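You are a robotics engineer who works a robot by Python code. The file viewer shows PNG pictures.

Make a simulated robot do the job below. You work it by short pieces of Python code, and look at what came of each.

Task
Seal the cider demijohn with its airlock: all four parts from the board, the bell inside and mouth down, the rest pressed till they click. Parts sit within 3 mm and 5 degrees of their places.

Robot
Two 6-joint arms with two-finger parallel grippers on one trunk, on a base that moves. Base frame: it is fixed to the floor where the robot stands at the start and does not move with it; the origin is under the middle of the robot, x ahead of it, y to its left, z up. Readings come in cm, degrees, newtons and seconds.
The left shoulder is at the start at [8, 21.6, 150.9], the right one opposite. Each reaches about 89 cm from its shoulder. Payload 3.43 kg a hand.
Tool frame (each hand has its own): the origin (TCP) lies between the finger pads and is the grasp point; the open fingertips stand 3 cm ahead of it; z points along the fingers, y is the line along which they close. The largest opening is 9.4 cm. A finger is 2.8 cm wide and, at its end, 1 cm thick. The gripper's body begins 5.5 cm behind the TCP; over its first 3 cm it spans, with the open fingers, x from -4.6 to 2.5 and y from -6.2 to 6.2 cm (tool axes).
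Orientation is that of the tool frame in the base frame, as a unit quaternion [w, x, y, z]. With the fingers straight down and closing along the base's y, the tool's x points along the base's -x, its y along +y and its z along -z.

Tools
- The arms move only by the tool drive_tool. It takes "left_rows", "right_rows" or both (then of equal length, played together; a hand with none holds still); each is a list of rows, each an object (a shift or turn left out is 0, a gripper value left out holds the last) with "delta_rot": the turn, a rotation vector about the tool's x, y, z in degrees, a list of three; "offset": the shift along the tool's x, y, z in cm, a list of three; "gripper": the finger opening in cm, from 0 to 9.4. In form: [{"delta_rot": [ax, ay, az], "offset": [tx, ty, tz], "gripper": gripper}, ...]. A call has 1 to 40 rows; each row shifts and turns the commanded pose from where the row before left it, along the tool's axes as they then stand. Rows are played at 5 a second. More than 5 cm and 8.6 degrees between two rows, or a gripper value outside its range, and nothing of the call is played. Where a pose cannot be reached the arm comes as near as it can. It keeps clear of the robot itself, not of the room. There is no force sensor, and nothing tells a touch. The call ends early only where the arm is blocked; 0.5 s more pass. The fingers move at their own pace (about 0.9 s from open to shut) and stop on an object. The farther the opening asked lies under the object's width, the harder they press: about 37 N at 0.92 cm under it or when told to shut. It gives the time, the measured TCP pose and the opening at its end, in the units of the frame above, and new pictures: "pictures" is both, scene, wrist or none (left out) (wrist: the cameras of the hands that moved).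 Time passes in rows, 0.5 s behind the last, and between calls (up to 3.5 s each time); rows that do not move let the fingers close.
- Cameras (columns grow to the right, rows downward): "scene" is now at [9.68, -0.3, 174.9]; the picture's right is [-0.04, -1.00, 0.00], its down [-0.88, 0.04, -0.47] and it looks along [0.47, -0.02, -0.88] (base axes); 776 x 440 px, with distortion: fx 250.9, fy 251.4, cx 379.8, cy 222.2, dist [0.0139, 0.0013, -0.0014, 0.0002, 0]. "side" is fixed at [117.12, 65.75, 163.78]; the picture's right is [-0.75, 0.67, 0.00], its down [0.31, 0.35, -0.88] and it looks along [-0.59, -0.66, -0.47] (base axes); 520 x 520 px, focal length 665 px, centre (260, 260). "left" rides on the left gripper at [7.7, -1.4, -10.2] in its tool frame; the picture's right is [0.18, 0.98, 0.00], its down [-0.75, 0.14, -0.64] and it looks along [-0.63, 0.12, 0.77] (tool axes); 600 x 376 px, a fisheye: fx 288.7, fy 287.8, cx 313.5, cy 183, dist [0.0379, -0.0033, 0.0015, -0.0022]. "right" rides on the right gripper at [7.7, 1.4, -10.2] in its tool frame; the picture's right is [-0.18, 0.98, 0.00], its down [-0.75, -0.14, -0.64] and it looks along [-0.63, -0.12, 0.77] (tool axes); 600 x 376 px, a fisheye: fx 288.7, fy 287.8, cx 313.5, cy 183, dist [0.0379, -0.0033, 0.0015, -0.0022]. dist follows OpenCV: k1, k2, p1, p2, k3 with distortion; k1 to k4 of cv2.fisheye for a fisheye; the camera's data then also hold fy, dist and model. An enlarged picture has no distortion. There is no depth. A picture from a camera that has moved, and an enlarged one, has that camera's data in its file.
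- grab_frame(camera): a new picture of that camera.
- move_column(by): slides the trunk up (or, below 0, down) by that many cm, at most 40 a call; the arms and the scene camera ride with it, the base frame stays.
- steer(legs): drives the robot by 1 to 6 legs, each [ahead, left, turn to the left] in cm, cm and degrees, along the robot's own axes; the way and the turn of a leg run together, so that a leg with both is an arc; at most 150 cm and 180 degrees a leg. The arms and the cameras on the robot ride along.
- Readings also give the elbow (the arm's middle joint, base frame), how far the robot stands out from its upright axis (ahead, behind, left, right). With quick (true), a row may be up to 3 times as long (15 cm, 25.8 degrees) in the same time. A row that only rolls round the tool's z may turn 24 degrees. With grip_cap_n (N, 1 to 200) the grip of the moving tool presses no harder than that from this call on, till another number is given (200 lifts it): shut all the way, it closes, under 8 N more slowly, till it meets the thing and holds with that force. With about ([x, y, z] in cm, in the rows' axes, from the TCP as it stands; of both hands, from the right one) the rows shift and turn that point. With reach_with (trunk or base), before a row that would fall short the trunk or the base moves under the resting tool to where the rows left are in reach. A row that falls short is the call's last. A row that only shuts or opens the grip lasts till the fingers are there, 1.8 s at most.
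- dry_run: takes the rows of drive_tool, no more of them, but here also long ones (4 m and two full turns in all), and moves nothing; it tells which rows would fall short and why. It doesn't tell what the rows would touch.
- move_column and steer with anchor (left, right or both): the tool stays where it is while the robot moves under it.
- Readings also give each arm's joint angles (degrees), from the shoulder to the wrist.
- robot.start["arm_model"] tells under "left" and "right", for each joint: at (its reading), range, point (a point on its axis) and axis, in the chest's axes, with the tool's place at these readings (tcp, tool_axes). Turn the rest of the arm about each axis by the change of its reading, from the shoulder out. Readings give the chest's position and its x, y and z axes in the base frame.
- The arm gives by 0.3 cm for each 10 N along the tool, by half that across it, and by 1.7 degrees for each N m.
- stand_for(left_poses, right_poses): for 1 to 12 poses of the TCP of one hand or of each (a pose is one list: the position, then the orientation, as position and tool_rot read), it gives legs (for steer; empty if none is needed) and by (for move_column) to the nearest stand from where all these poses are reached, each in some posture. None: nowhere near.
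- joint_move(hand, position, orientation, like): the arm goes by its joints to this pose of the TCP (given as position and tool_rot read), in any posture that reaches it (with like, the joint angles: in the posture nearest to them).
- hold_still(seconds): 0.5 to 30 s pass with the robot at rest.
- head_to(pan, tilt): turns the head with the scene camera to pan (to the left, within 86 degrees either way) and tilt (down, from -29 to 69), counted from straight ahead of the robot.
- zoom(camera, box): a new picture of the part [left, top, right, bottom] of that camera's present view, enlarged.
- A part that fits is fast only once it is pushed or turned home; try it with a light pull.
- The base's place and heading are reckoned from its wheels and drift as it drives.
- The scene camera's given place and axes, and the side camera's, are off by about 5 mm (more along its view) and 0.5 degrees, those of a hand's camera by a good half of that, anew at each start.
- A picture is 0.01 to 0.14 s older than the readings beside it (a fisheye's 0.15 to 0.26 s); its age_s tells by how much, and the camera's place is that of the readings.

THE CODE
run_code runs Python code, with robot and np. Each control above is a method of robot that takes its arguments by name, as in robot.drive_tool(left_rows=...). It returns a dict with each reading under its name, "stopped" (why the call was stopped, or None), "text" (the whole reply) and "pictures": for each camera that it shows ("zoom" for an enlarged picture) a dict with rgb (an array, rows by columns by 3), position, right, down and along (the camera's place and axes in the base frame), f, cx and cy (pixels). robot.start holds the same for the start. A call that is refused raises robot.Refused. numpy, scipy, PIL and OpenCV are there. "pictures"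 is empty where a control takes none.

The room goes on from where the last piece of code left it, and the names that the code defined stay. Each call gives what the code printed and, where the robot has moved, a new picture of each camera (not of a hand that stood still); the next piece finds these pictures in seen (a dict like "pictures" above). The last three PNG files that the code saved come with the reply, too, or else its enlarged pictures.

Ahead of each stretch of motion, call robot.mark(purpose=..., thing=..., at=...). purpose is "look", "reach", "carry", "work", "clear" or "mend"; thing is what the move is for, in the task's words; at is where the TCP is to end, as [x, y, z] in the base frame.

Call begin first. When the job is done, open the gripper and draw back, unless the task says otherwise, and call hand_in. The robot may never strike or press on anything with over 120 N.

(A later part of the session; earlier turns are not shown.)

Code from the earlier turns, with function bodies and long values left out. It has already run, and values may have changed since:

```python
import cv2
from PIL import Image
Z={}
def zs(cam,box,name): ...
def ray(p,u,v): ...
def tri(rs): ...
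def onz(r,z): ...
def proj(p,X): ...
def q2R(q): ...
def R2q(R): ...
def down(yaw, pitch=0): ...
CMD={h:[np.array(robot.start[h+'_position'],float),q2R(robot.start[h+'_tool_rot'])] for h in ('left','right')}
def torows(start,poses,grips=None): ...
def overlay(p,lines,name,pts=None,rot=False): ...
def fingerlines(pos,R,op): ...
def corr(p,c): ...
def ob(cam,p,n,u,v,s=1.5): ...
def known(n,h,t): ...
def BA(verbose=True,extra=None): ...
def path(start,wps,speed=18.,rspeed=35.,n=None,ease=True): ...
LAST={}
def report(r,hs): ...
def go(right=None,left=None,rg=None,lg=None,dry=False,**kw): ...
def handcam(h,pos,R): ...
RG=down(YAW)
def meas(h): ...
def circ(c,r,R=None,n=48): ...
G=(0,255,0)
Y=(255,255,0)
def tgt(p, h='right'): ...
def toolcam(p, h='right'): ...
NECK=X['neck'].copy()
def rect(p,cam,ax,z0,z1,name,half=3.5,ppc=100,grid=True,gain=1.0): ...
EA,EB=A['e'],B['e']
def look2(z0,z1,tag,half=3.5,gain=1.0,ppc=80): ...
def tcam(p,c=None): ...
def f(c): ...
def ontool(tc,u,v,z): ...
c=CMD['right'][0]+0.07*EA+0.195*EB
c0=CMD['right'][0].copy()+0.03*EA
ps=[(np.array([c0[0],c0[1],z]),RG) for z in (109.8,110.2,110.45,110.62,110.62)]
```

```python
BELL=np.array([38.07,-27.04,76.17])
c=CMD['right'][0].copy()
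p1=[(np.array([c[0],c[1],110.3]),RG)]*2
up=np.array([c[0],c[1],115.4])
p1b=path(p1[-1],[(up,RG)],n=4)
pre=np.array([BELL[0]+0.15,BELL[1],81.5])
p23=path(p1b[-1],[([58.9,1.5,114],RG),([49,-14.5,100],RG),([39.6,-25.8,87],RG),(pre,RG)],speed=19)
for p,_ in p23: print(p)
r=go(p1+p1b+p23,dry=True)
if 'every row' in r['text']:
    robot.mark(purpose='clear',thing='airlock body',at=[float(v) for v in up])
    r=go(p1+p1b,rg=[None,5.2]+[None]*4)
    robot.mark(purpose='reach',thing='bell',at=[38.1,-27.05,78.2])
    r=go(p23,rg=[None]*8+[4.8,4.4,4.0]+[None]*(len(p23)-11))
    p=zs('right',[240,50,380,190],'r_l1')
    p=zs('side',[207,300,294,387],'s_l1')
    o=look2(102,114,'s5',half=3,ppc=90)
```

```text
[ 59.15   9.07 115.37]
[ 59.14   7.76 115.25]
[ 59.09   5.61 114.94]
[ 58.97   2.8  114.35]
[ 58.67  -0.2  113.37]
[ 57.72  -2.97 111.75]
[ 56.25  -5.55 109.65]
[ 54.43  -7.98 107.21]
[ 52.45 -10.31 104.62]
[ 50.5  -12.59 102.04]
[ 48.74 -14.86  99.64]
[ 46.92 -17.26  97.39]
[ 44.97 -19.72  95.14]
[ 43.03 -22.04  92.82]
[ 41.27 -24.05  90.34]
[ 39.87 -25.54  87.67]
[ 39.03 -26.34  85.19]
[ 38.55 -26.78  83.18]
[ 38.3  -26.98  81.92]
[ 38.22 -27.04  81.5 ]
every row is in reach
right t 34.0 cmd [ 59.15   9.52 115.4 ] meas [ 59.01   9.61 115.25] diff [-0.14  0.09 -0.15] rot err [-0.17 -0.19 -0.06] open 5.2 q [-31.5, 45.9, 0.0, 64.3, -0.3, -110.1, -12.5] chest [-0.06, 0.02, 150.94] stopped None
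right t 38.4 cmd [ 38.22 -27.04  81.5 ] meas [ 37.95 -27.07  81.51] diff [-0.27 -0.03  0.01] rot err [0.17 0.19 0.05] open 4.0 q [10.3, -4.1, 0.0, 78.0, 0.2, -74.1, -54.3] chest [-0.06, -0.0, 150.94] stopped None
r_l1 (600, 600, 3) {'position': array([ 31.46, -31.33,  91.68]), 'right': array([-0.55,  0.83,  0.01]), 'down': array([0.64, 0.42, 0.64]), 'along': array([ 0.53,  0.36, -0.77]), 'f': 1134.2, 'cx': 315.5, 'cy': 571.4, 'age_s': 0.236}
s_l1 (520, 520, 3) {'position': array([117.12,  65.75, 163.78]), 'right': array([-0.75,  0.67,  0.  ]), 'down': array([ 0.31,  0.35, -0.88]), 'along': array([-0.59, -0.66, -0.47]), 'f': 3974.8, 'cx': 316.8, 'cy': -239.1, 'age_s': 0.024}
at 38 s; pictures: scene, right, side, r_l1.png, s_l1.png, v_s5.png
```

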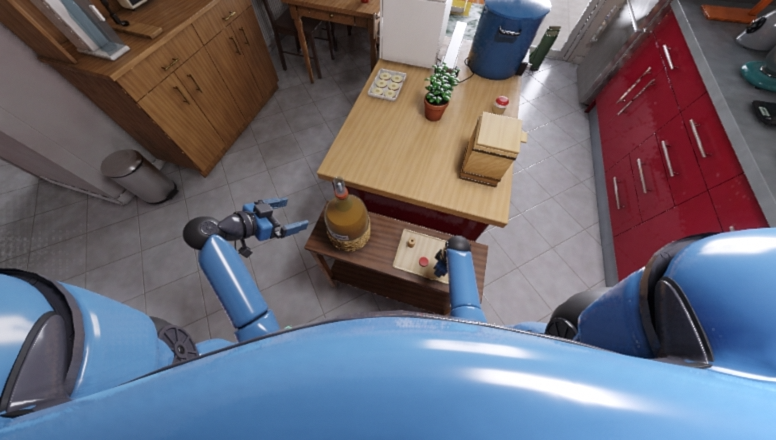

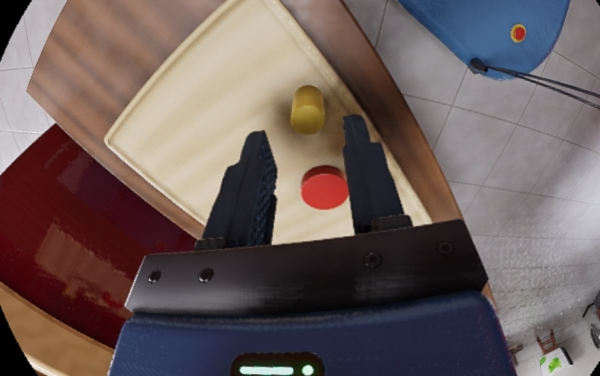

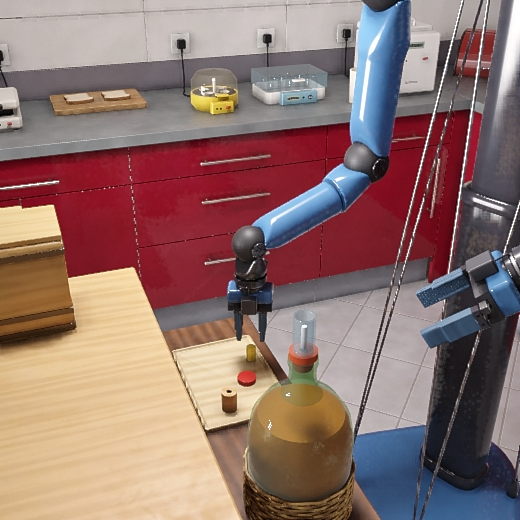

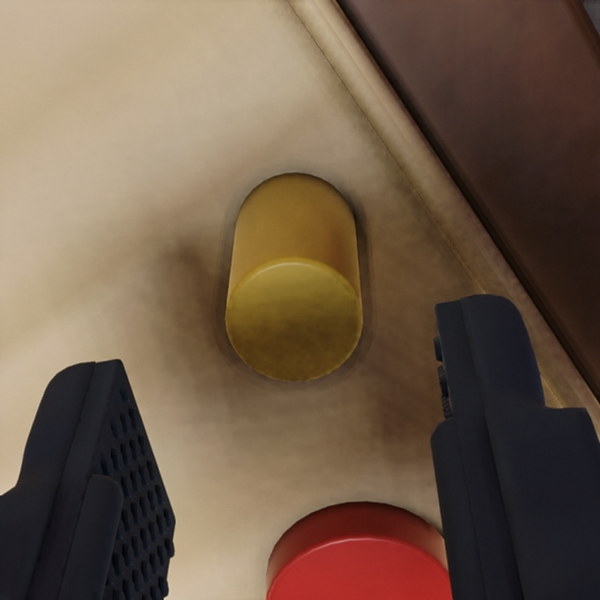

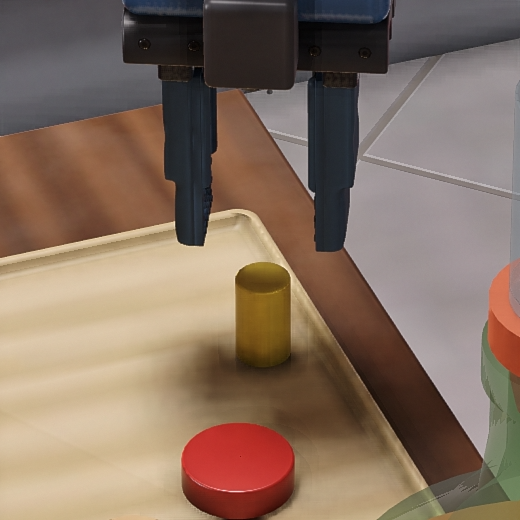

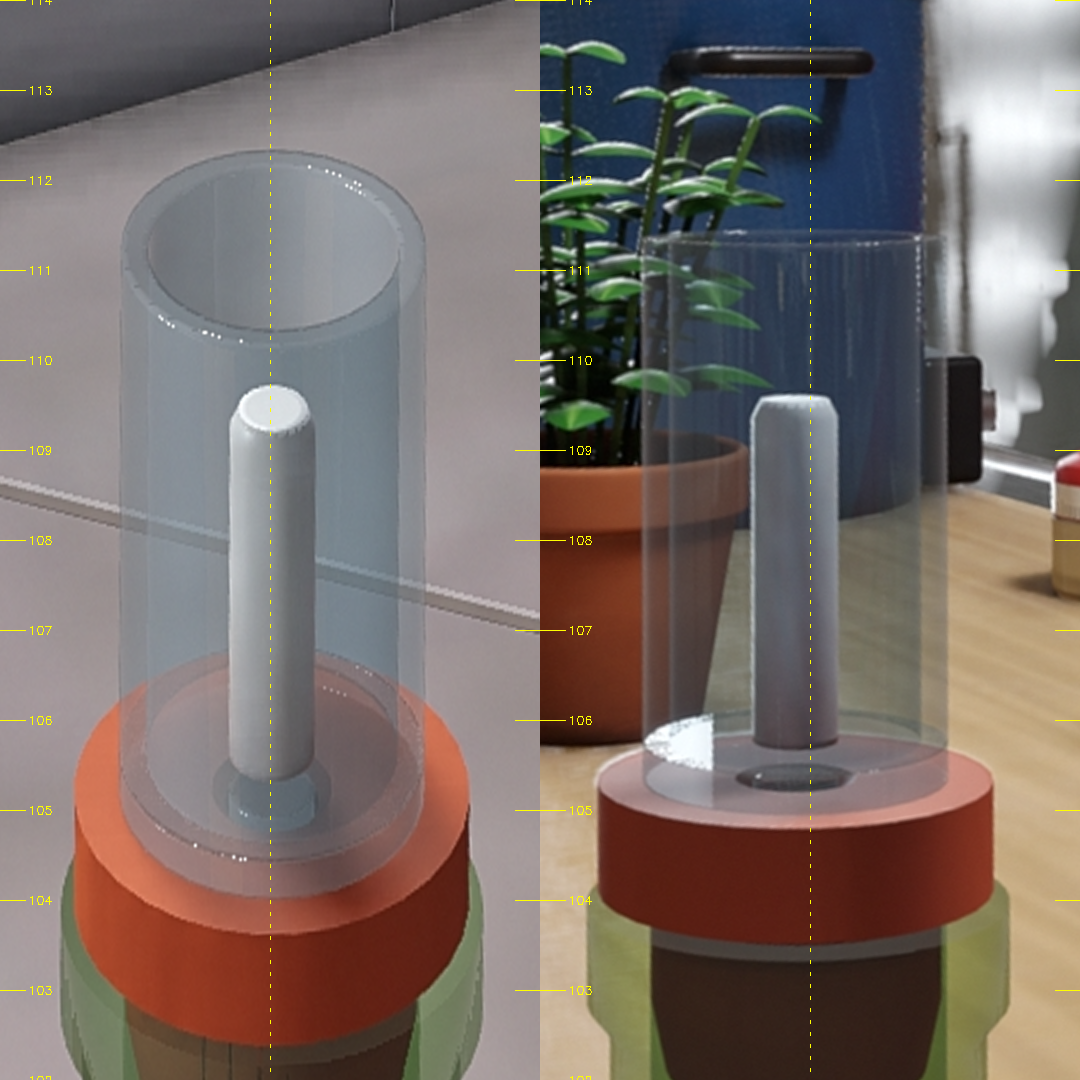

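```python
ims=[]
for cam in ('side','left'):
    row=[]
    for tag in ('b2','b5','s4','s5'):
        o=rect(Z[cam+'_'+tag],cam,NECK,101,106.5,None,half=2.7,ppc=80,gain=1.3)
        im=o['im'];cv2.putText(im,tag,(200,15),0,0.6,(255,255,255),2);row.append(im)
    ims.append(np.hstack(row))
Image.fromarray(np.vstack(ims)).save('cmp.png')
o=look2(101,107,'s6',half=3,ppc=130,gain=1.3)
print(LAST['t'])
```

```text
38.4
at 38 s; pictures: cmp.png, v_s6.png
```

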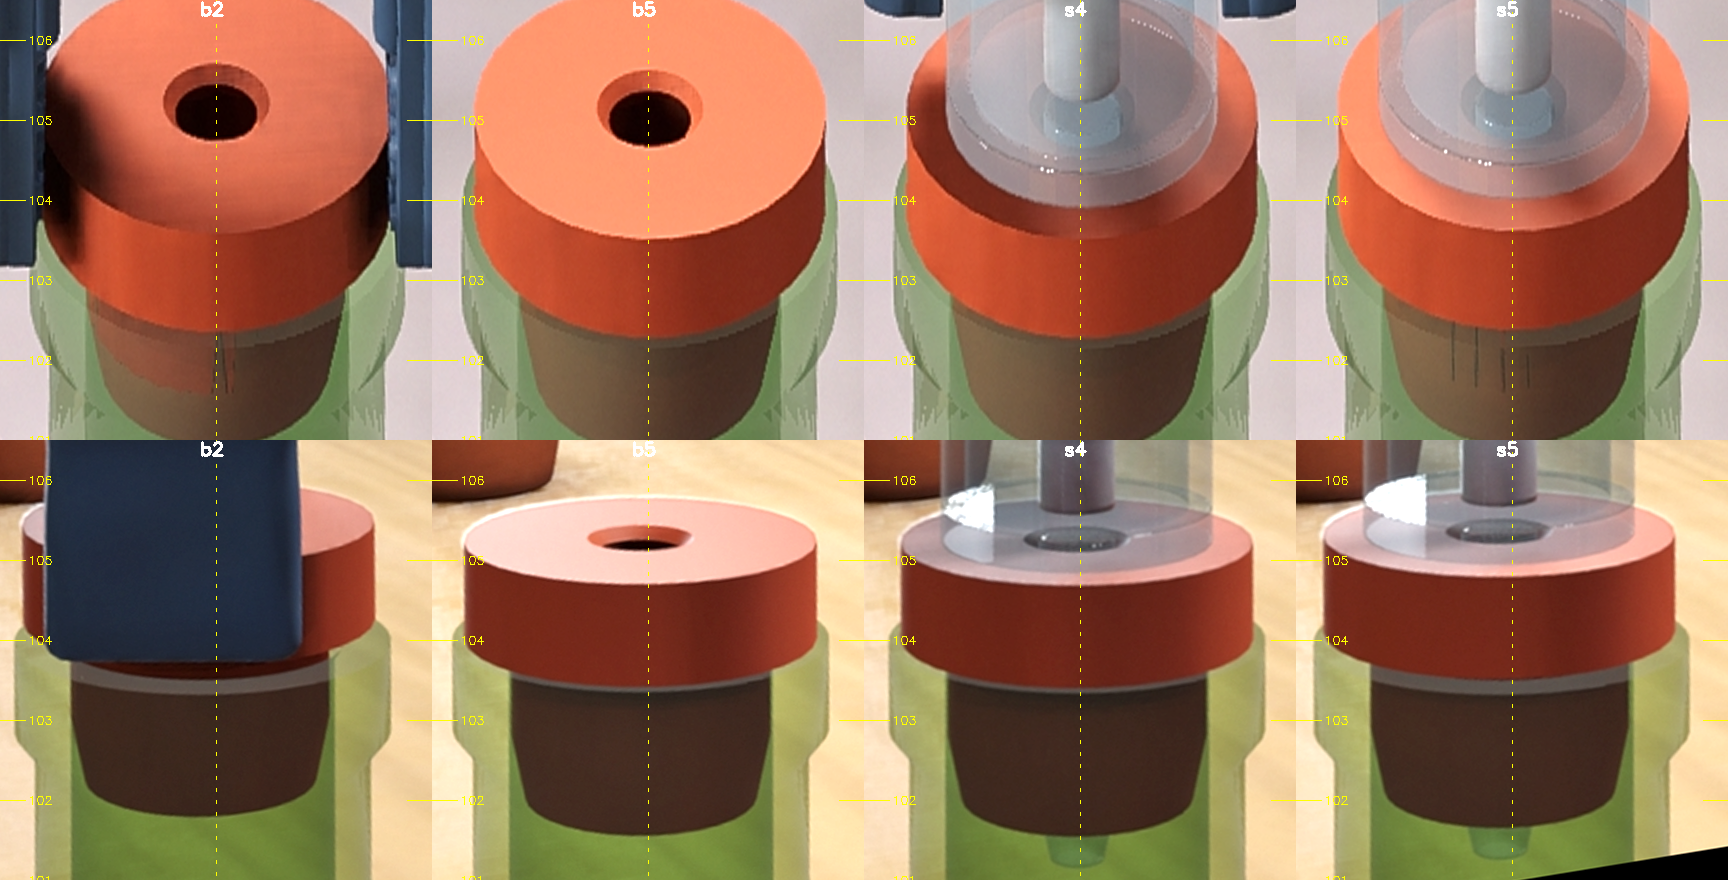

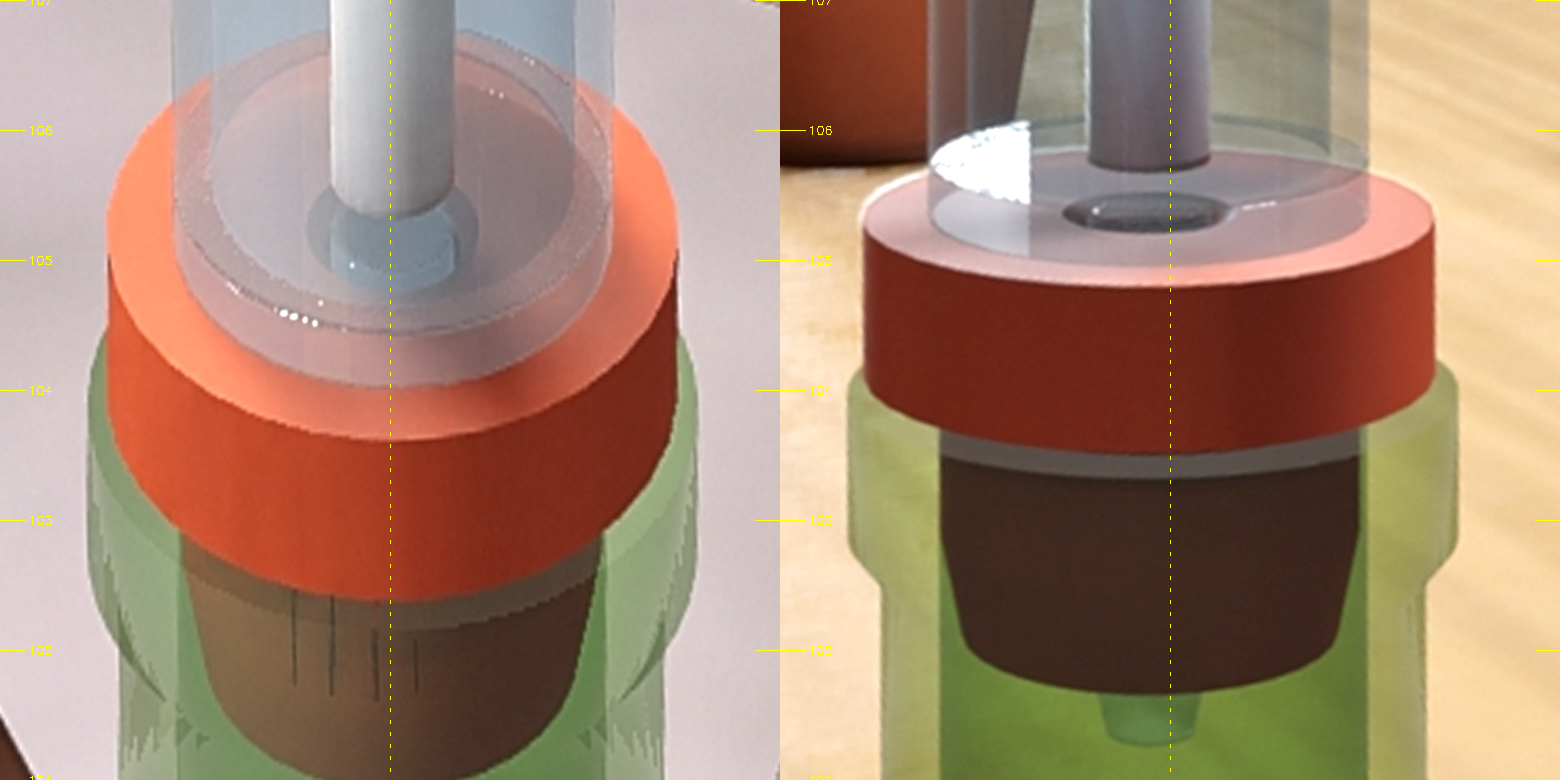

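```python
tc=tcam(Z['r_l1'])
zt=81.45-76.17
b=ontool(tc,294,321,zt);print(b)
overlay(tc,[(circ(b,1.03),G),(circ(b+[0,0,3.35],1.03),Y)],'o1')
# cap, seen in the same view
p=zs('right',[275,140,375,240],'r_cap0')
tc2=tcam(p);zc=81.45-74.03
pm,Rm=meas('right')
k=proj(tc2,RG.inv().apply(np.array([44.03,-21.66,74.03])-pm))[0];print(k)
overlay(tc2,[(circ(RG.inv().apply(np.array([44.03,-21.66,74.03])-pm),2.01),G)],'o2')
A=rect(Z['s_l1'],'side',BELL,71,83,'o3',half=4,ppc=70,gain=1.3)
```

```text
[0.28 0.05 5.28]
r_cap0 (600, 600, 3) {'position': array([ 31.46, -31.33,  91.68]), 'right': array([-0.55,  0.83,  0.01]), 'down': array([0.64, 0.42, 0.64]), 'along': array([ 0.53,  0.36, -0.77]), 'f': 1687.1, 'cx': 230.1, 'cy': 256.9, 'age_s': 0.236}
[287.74 331.81]
at 38 s; pictures: r_cap0.png, o2.png, o3.png
```

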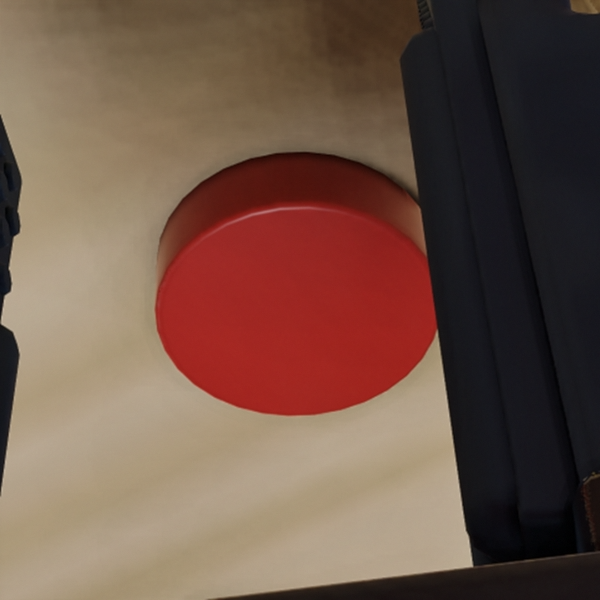

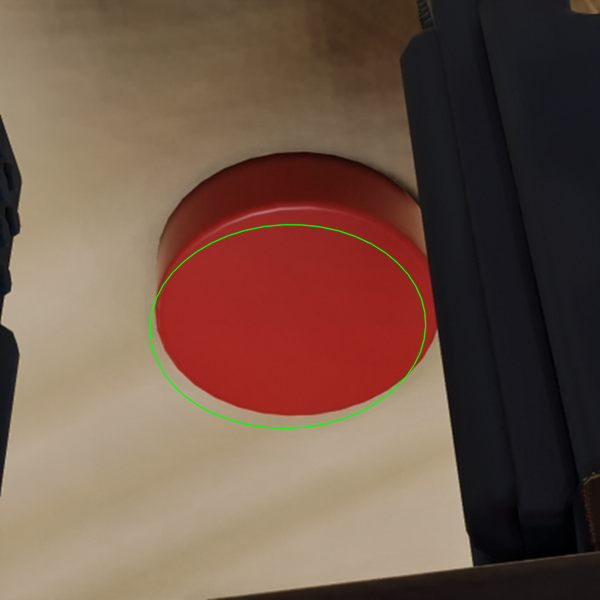

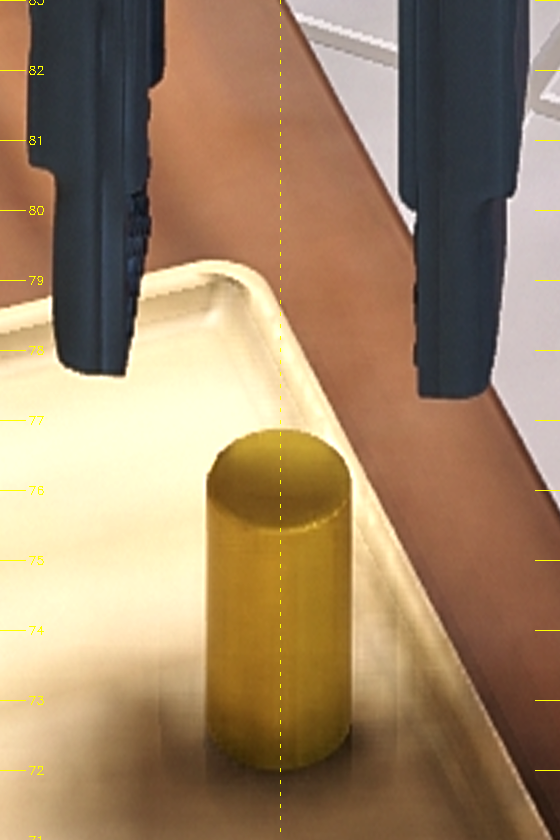

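```python
t=CMD['right'][0]+RG.apply([0.15,0.02,3.2])
ps=path(CMD['right'],[(t,RG)],n=4)
r=go(ps+[ps[-1]],rg=[3.6,3.3,None,None,0.0],grip_cap_n=15)
p=zs('right',[240,70,380,210],'r_l2')
p=zs('side',[207,300,294,387],'s_l2')
A=rect(p,'side',BELL,71,81,'o3',half=4,ppc=70,gain=1.3)
```

```text
right t 40.7 cmd [ 38.1  -27.13  78.3 ] meas [ 37.84 -27.13  78.33] diff [-0.26 -0.    0.03] rot err [ 0.13 -0.32 -0.06] open 2.03 q [10.8, -1.8, 0.0, 69.2, 0.2, -67.2, -54.8] chest [-0.1, 0.02, 150.95] stopped None
r_l2 (600, 600, 3) {'position': array([ 31.2 , -31.48,  88.55]), 'right': array([-0.55,  0.84,  0.  ]), 'down': array([0.64, 0.42, 0.65]), 'along': array([ 0.54,  0.35, -0.76]), 'f': 1157.8, 'cx': 315.3, 'cy': 487.3, 'age_s': 0.222}
s_l2 (520, 520, 3) {'position': array([117.12,  65.75, 163.78]), 'right': array([-0.75,  0.67,  0.  ]), 'down': array([ 0.31,  0.35, -0.88]), 'along': array([-0.59, -0.66, -0.47]), 'f': 3974.8, 'cx': 316.8, 'cy': -239.1, 'age_s': 0.043}
at 41 s; pictures: scene, right, side, r_l2.png, s_l2.png, o3.png
```

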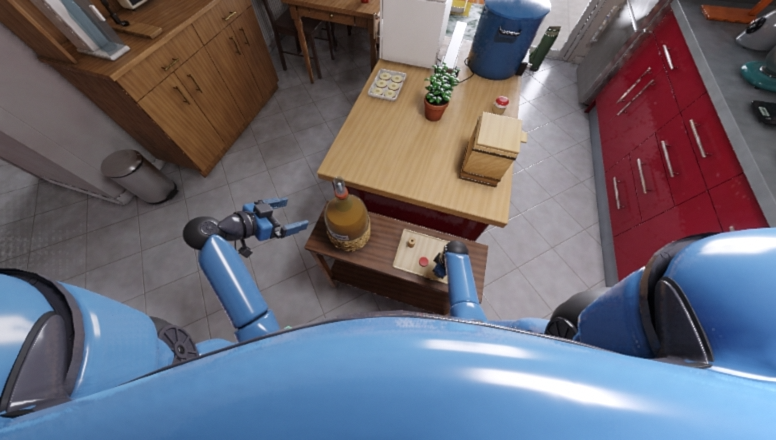

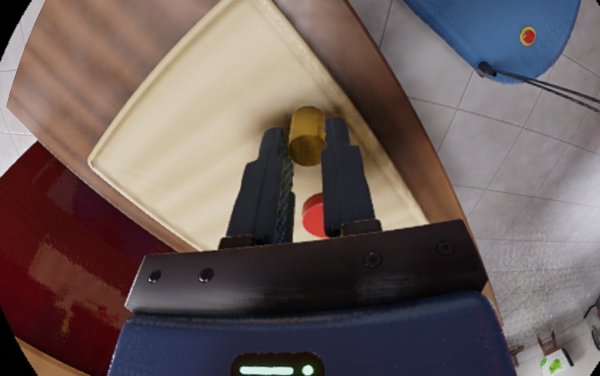

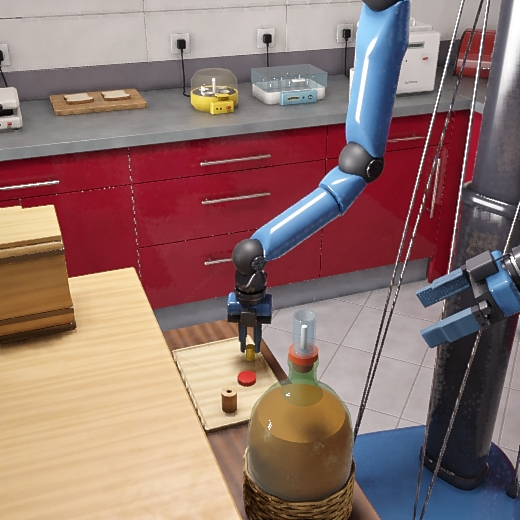

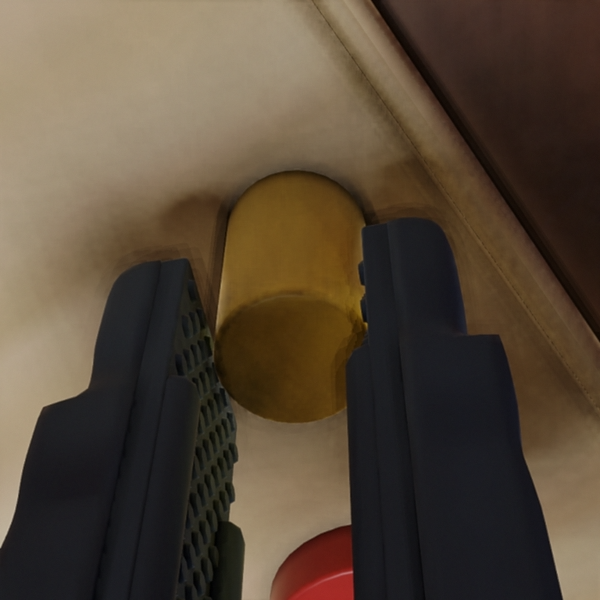

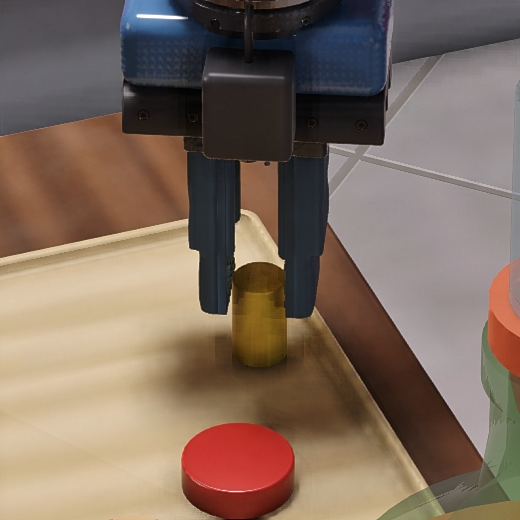

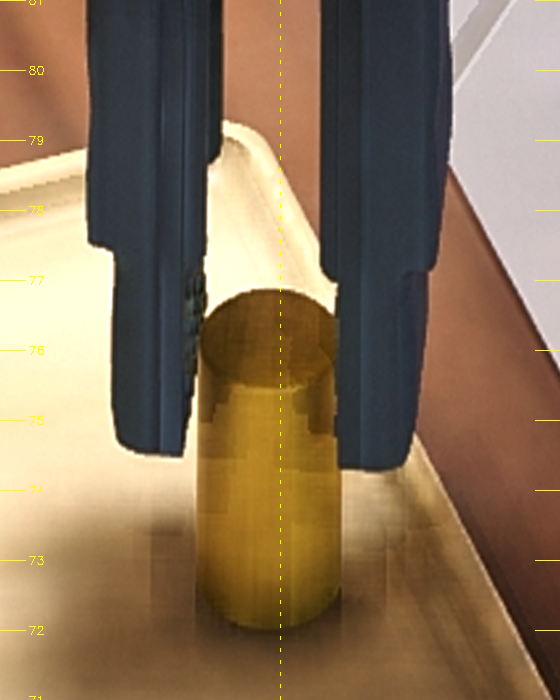

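```python
AX=np.array([59.22,9.55])
hov=np.array([*AX,117.8])
c=CMD['right'][0]
ps=path(CMD['right'],[(c+[0,0,4],RG),([48.5,-15.5,100],RG),([59.3,-2,112.8],RG),([60.8,5,117.6],RG),(hov,RG)],speed=19)
for p,_ in ps: print(p, round(float(np.hypot(p[0]-59.15,p[1]-9.5)),1))
r=go(ps,dry=True)
if 'every row' in r['text']:
    robot.mark(purpose='carry',thing='bell',at=[59.1,9.55,114.6])
    r=go(ps)
    o=look2(105,117,'l1',half=3,ppc=90)
```

```text
[ 38.1  -27.13  78.69] 42.2
[ 38.1  -27.13  79.87] 42.2
[ 38.1  -27.13  81.74] 42.2
[ 38.24 -26.98  84.06] 42.0
[ 39.04 -26.11  86.88] 40.9
[ 40.51 -24.49  89.75] 38.8
[ 42.41 -22.4   92.47] 36.0
[ 44.52 -20.05  95.07] 33.0
[ 46.63 -17.67  97.58] 29.9
[ 48.52 -15.48 100.02] 27.2
[ 50.4  -13.43 102.37] 24.5
[ 52.5  -11.3  104.61] 21.8
[ 54.64  -9.07 106.77] 19.1
[ 56.62  -6.74 108.87] 16.4
[ 58.26  -4.29 110.94] 13.8
[ 59.4   -1.72 113.03] 11.2
[ 60.25   1.11 115.55] 8.5
[ 60.76   3.95 117.36] 5.8
[ 60.62   6.29 117.69] 3.5
[ 59.95   8.07 117.78] 1.6
[ 59.41   9.18 117.8 ] 0.4
[ 59.22   9.55 117.8 ] 0.1
every row is in reach
right t 45.6 cmd [ 59.22   9.55 117.8 ] meas [ 58.83   9.5  117.68] diff [-0.39 -0.05 -0.12] rot err [ 0.06  0.15 -0.06] open 2.03 q [-31.3, 47.2, 0.0, 66.4, 0.1, -113.7, -12.6] chest [-0.05, 0.02, 150.94] stopped None
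at 46 s; pictures: scene, right, side, v_l1.png
```

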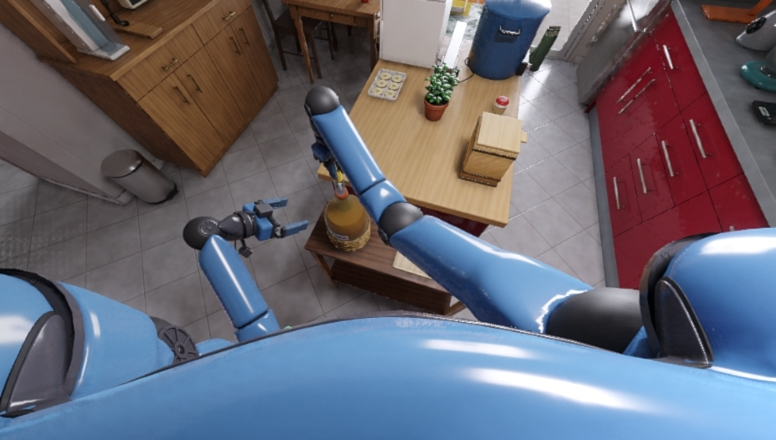

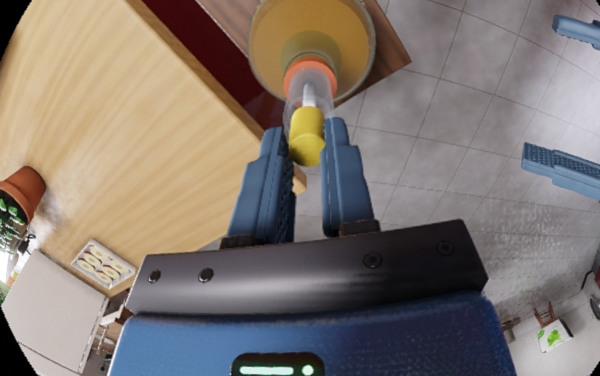

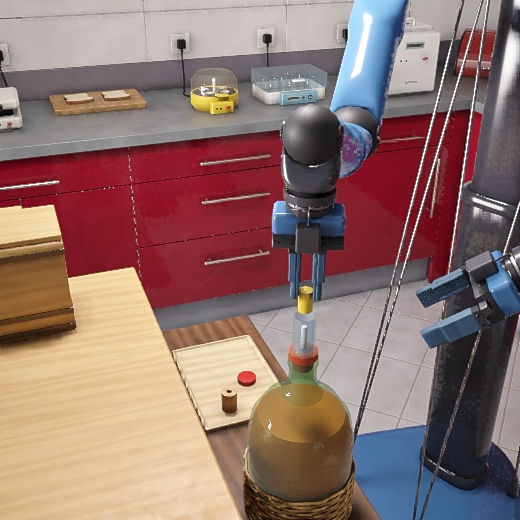

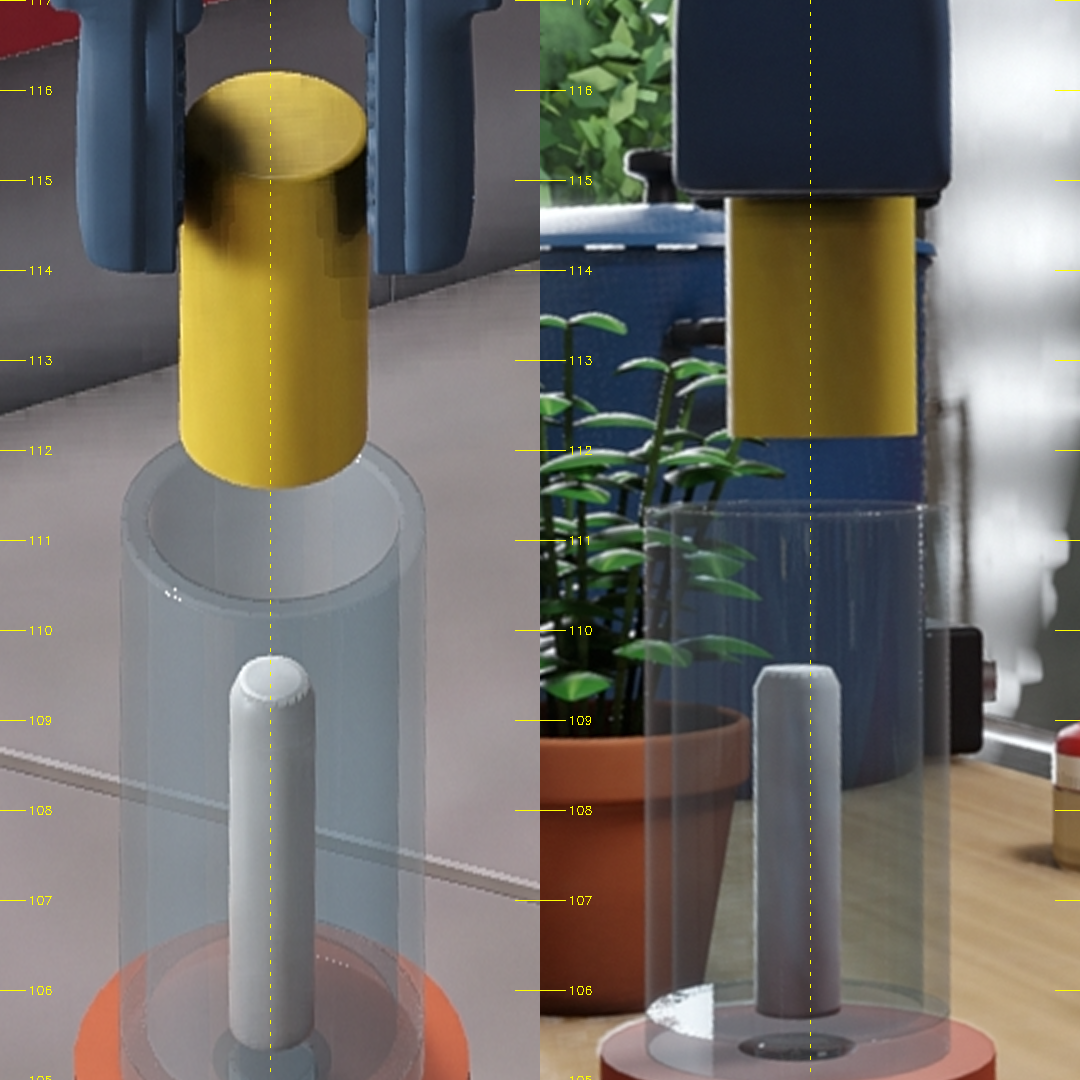

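```python
c=CMD['right'][0]-0.02*EA-0.26*EB
ps=[(c+[0,0,-dz],RG) for dz in (0.2,0.6,1.2,1.9,2.5,2.95,3.22)]
r=go(ps)
o=look2(104,116,'l2',half=3,ppc=90)
```

```text
right t 47.3 cmd [ 59.42   9.72 114.58] meas [ 59.28   9.8  114.6 ] diff [-0.14  0.08  0.02] rot err [ 0.06  0.15 -0.06] open 2.03 q [-31.4, 46.2, 0.0, 62.4, 0.1, -108.8, -12.4] chest [-0.06, 0.01, 150.94] stopped None
at 47 s; pictures: scene, right, side, v_l2.png
```

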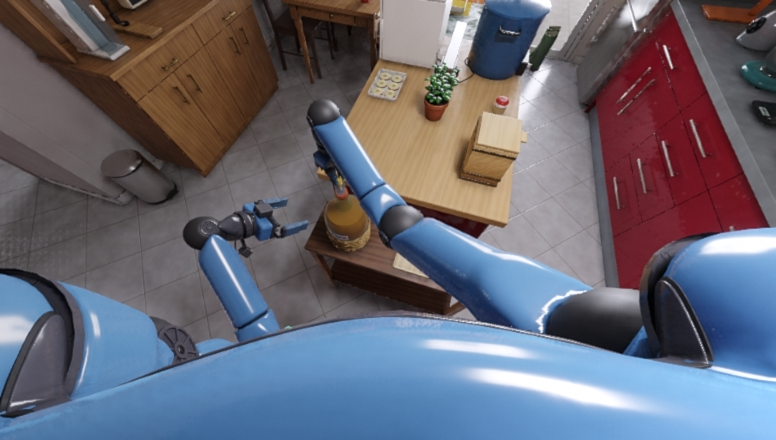

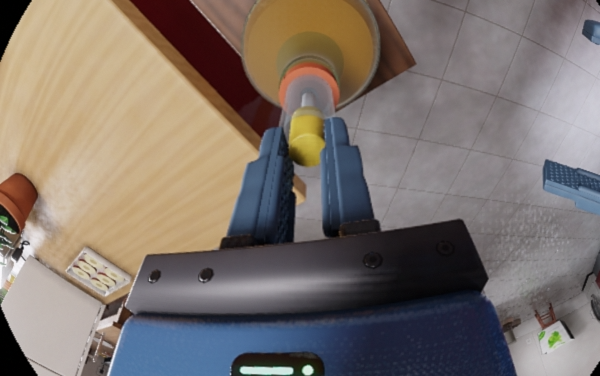

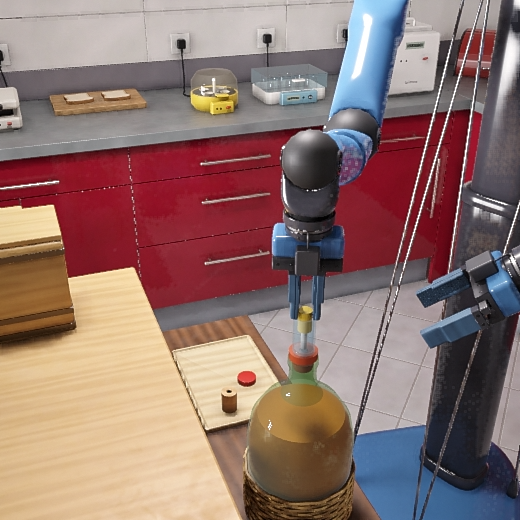

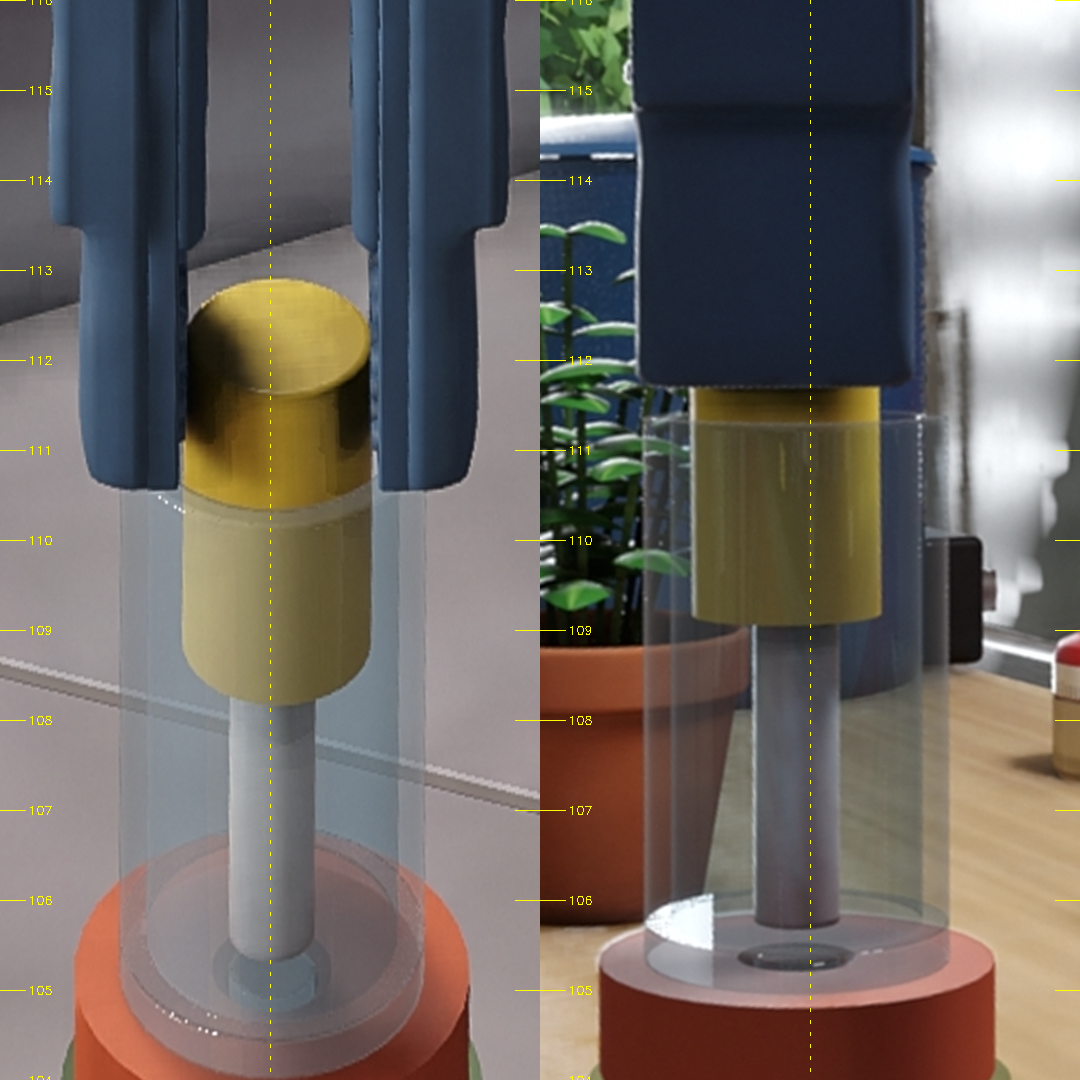

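```python
c=CMD['right'][0]-0.04*EA+0.09*EB+[0,0,-0.12]
robot.mark(purpose='clear',thing='bell',at=[float(v) for v in c])
r=go([(c,RG),(c,RG)],rg=[None,3.4])
o=look2(103,115,'l3',half=3,ppc=90)
```

```text
right t 48.0 cmd [ 59.38   9.63 114.46] meas [ 59.16   9.74 114.52] diff [-0.22  0.11  0.06] rot err [ 0.06  0.15 -0.06] open 3.45 q [-31.4, 46.1, 0.0, 62.4, 0.1, -108.7, -12.5] chest [-0.05, 0.01, 150.94] stopped None
at 48 s; pictures: scene, right, side, v_l3.png
```

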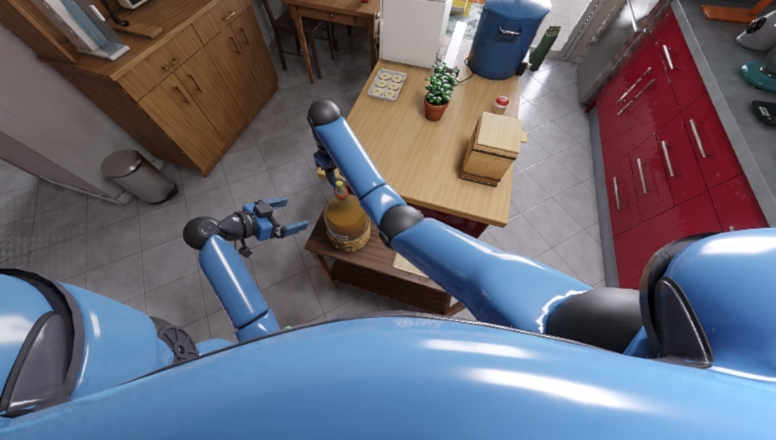

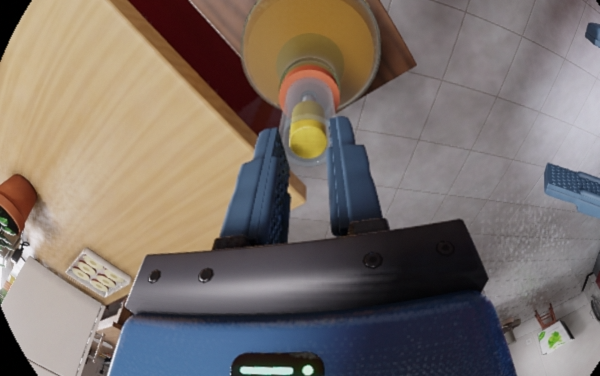

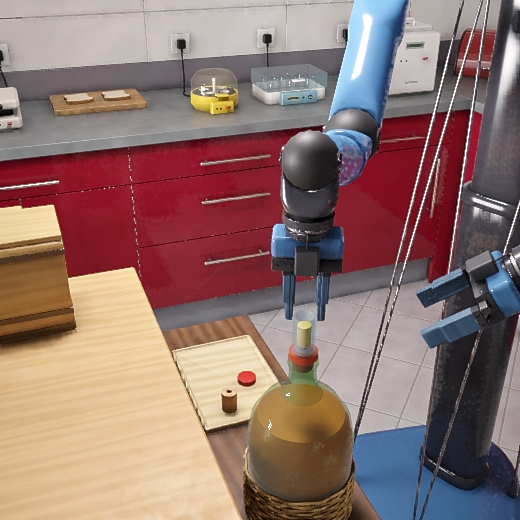

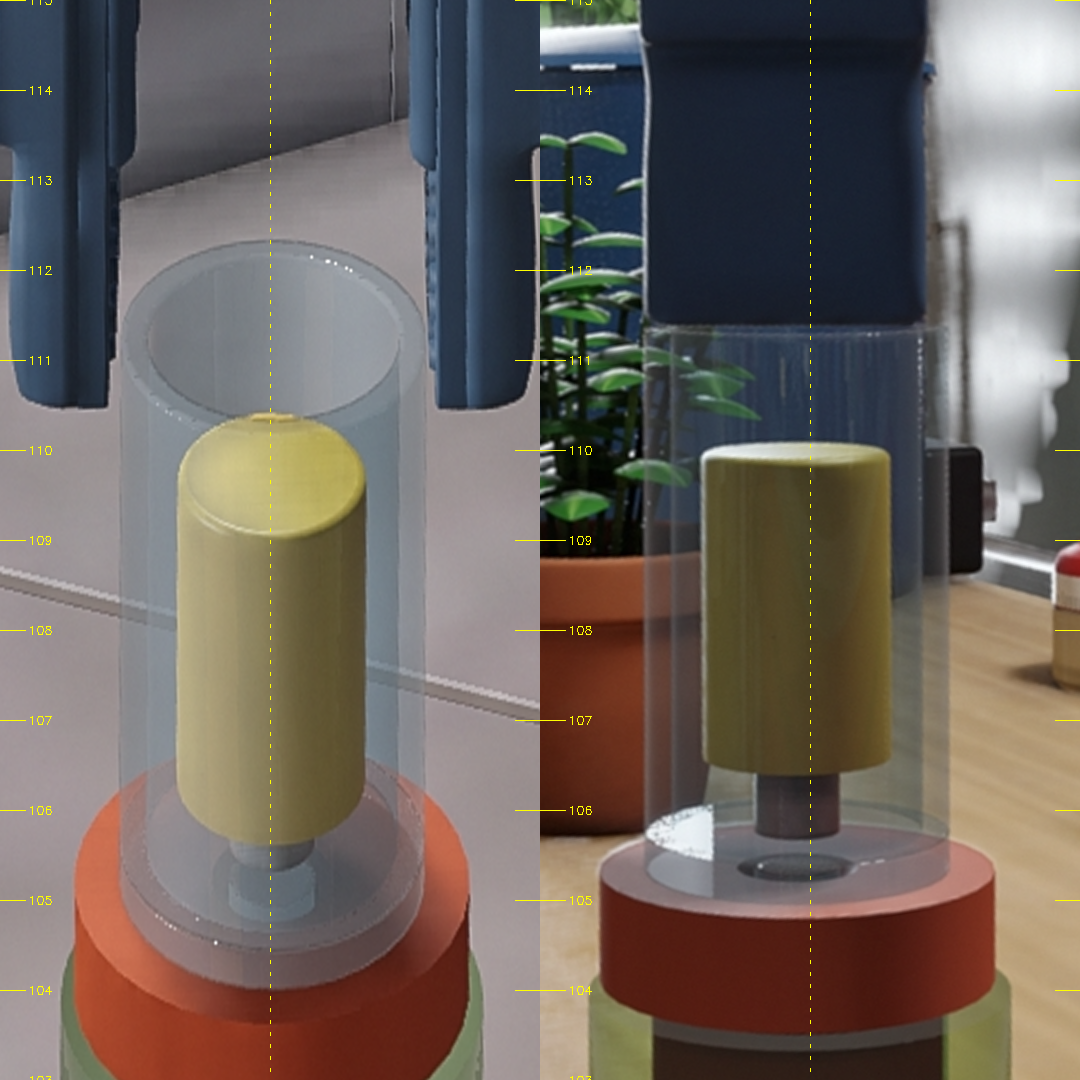

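```python
CAP=np.array([43.95,-21.63,74.03])
c=CMD['right'][0].copy()
pre=np.array([CAP[0]+0.15,CAP[1],79.5])
ps=path(CMD['right'],[(c+[0,0,1.5],RG),([58.9,2.5,114.6],RG),([50.5,-12.5,100],RG),([44.9,-20.6,86],RG),(pre,RG)],speed=18)
for p,_ in ps: print(p, round(float(np.hypot(p[0]-59.15,p[1]-9.5)),1))
r=go(ps,dry=True)
if 'every row' in r['text']:
    robot.mark(purpose='reach',thing='cap',at=[43.95,-21.63,76.0])
    r=go(ps,rg=[None]*6+[4.0,4.7,5.3,5.7]+[None]*(len(ps)-10),grip_cap_n=200)
    p=zs('right',[240,50,380,190],'r_c1')
    p=zs('side',[203,320,290,407],'s_c1')
    A=rect(p,'side',CAP,70,81,'o3',half=5,ppc=70,gain=1.2)
```

```text
[ 59.38   9.63 114.98] 0.3
[ 59.38   9.62 115.96] 0.3
[ 59.33   8.53 115.8 ] 1.0
[ 59.13   5.14 115.22] 4.4
[ 58.76   1.6  114.27] 7.9
[ 57.95  -1.13 112.77] 10.7
[ 56.71  -3.67 110.73] 13.4
[ 55.2   -6.04 108.29] 16.0
[ 53.58  -8.27 105.62] 18.6
[ 51.99 -10.37 102.86] 21.1
[ 50.59 -12.36 100.19] 23.5
[ 49.3  -14.34  97.56] 25.8
[ 47.96 -16.32  94.8 ] 28.1
[ 46.69 -18.14  91.91] 30.3
[ 45.61 -19.64  88.89] 32.1
[ 44.87 -20.65  85.81] 33.4
[ 44.45 -21.19  83.14] 34.0
[ 44.23 -21.48  81.14] 34.4
[ 44.13 -21.6   79.91] 34.5
[ 44.1  -21.63  79.5 ] 34.6
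every row is in reach
right t 52.4 cmd [ 44.1  -21.63  79.5 ] meas [ 44.01 -21.79  79.42] diff [-0.09 -0.16 -0.08] rot err [ 0.    0.   -0.06] open 5.74 q [0.3, 6.8, 0.0, 61.1, 0.1, -67.9, -44.2] chest [-0.07, 0.01, 150.94] stopped None
r_c1 (600, 600, 3) {'position': array([ 37.38, -25.82,  89.65]), 'right': array([-0.55,  0.84,  0.  ]), 'down': array([0.64, 0.42, 0.64]), 'along': array([ 0.54,  0.35, -0.77]), 'f': 1134.2, 'cx': 315.5, 'cy': 571.4, 'age_s': 0.236}
s_c1 (520, 520, 3) {'position': array([117.12,  65.75, 163.78]), 'right': array([-0.75,  0.67,  0.  ]), 'down': array([ 0.31,  0.35, -0.88]), 'along': array([-0.59, -0.66, -0.47]), 'f': 3974.8, 'cx': 340.7, 'cy': -358.6, 'age_s': 0.024}
at 52 s; pictures: scene, right, side, r_c1.png, s_c1.png, o3.png
```

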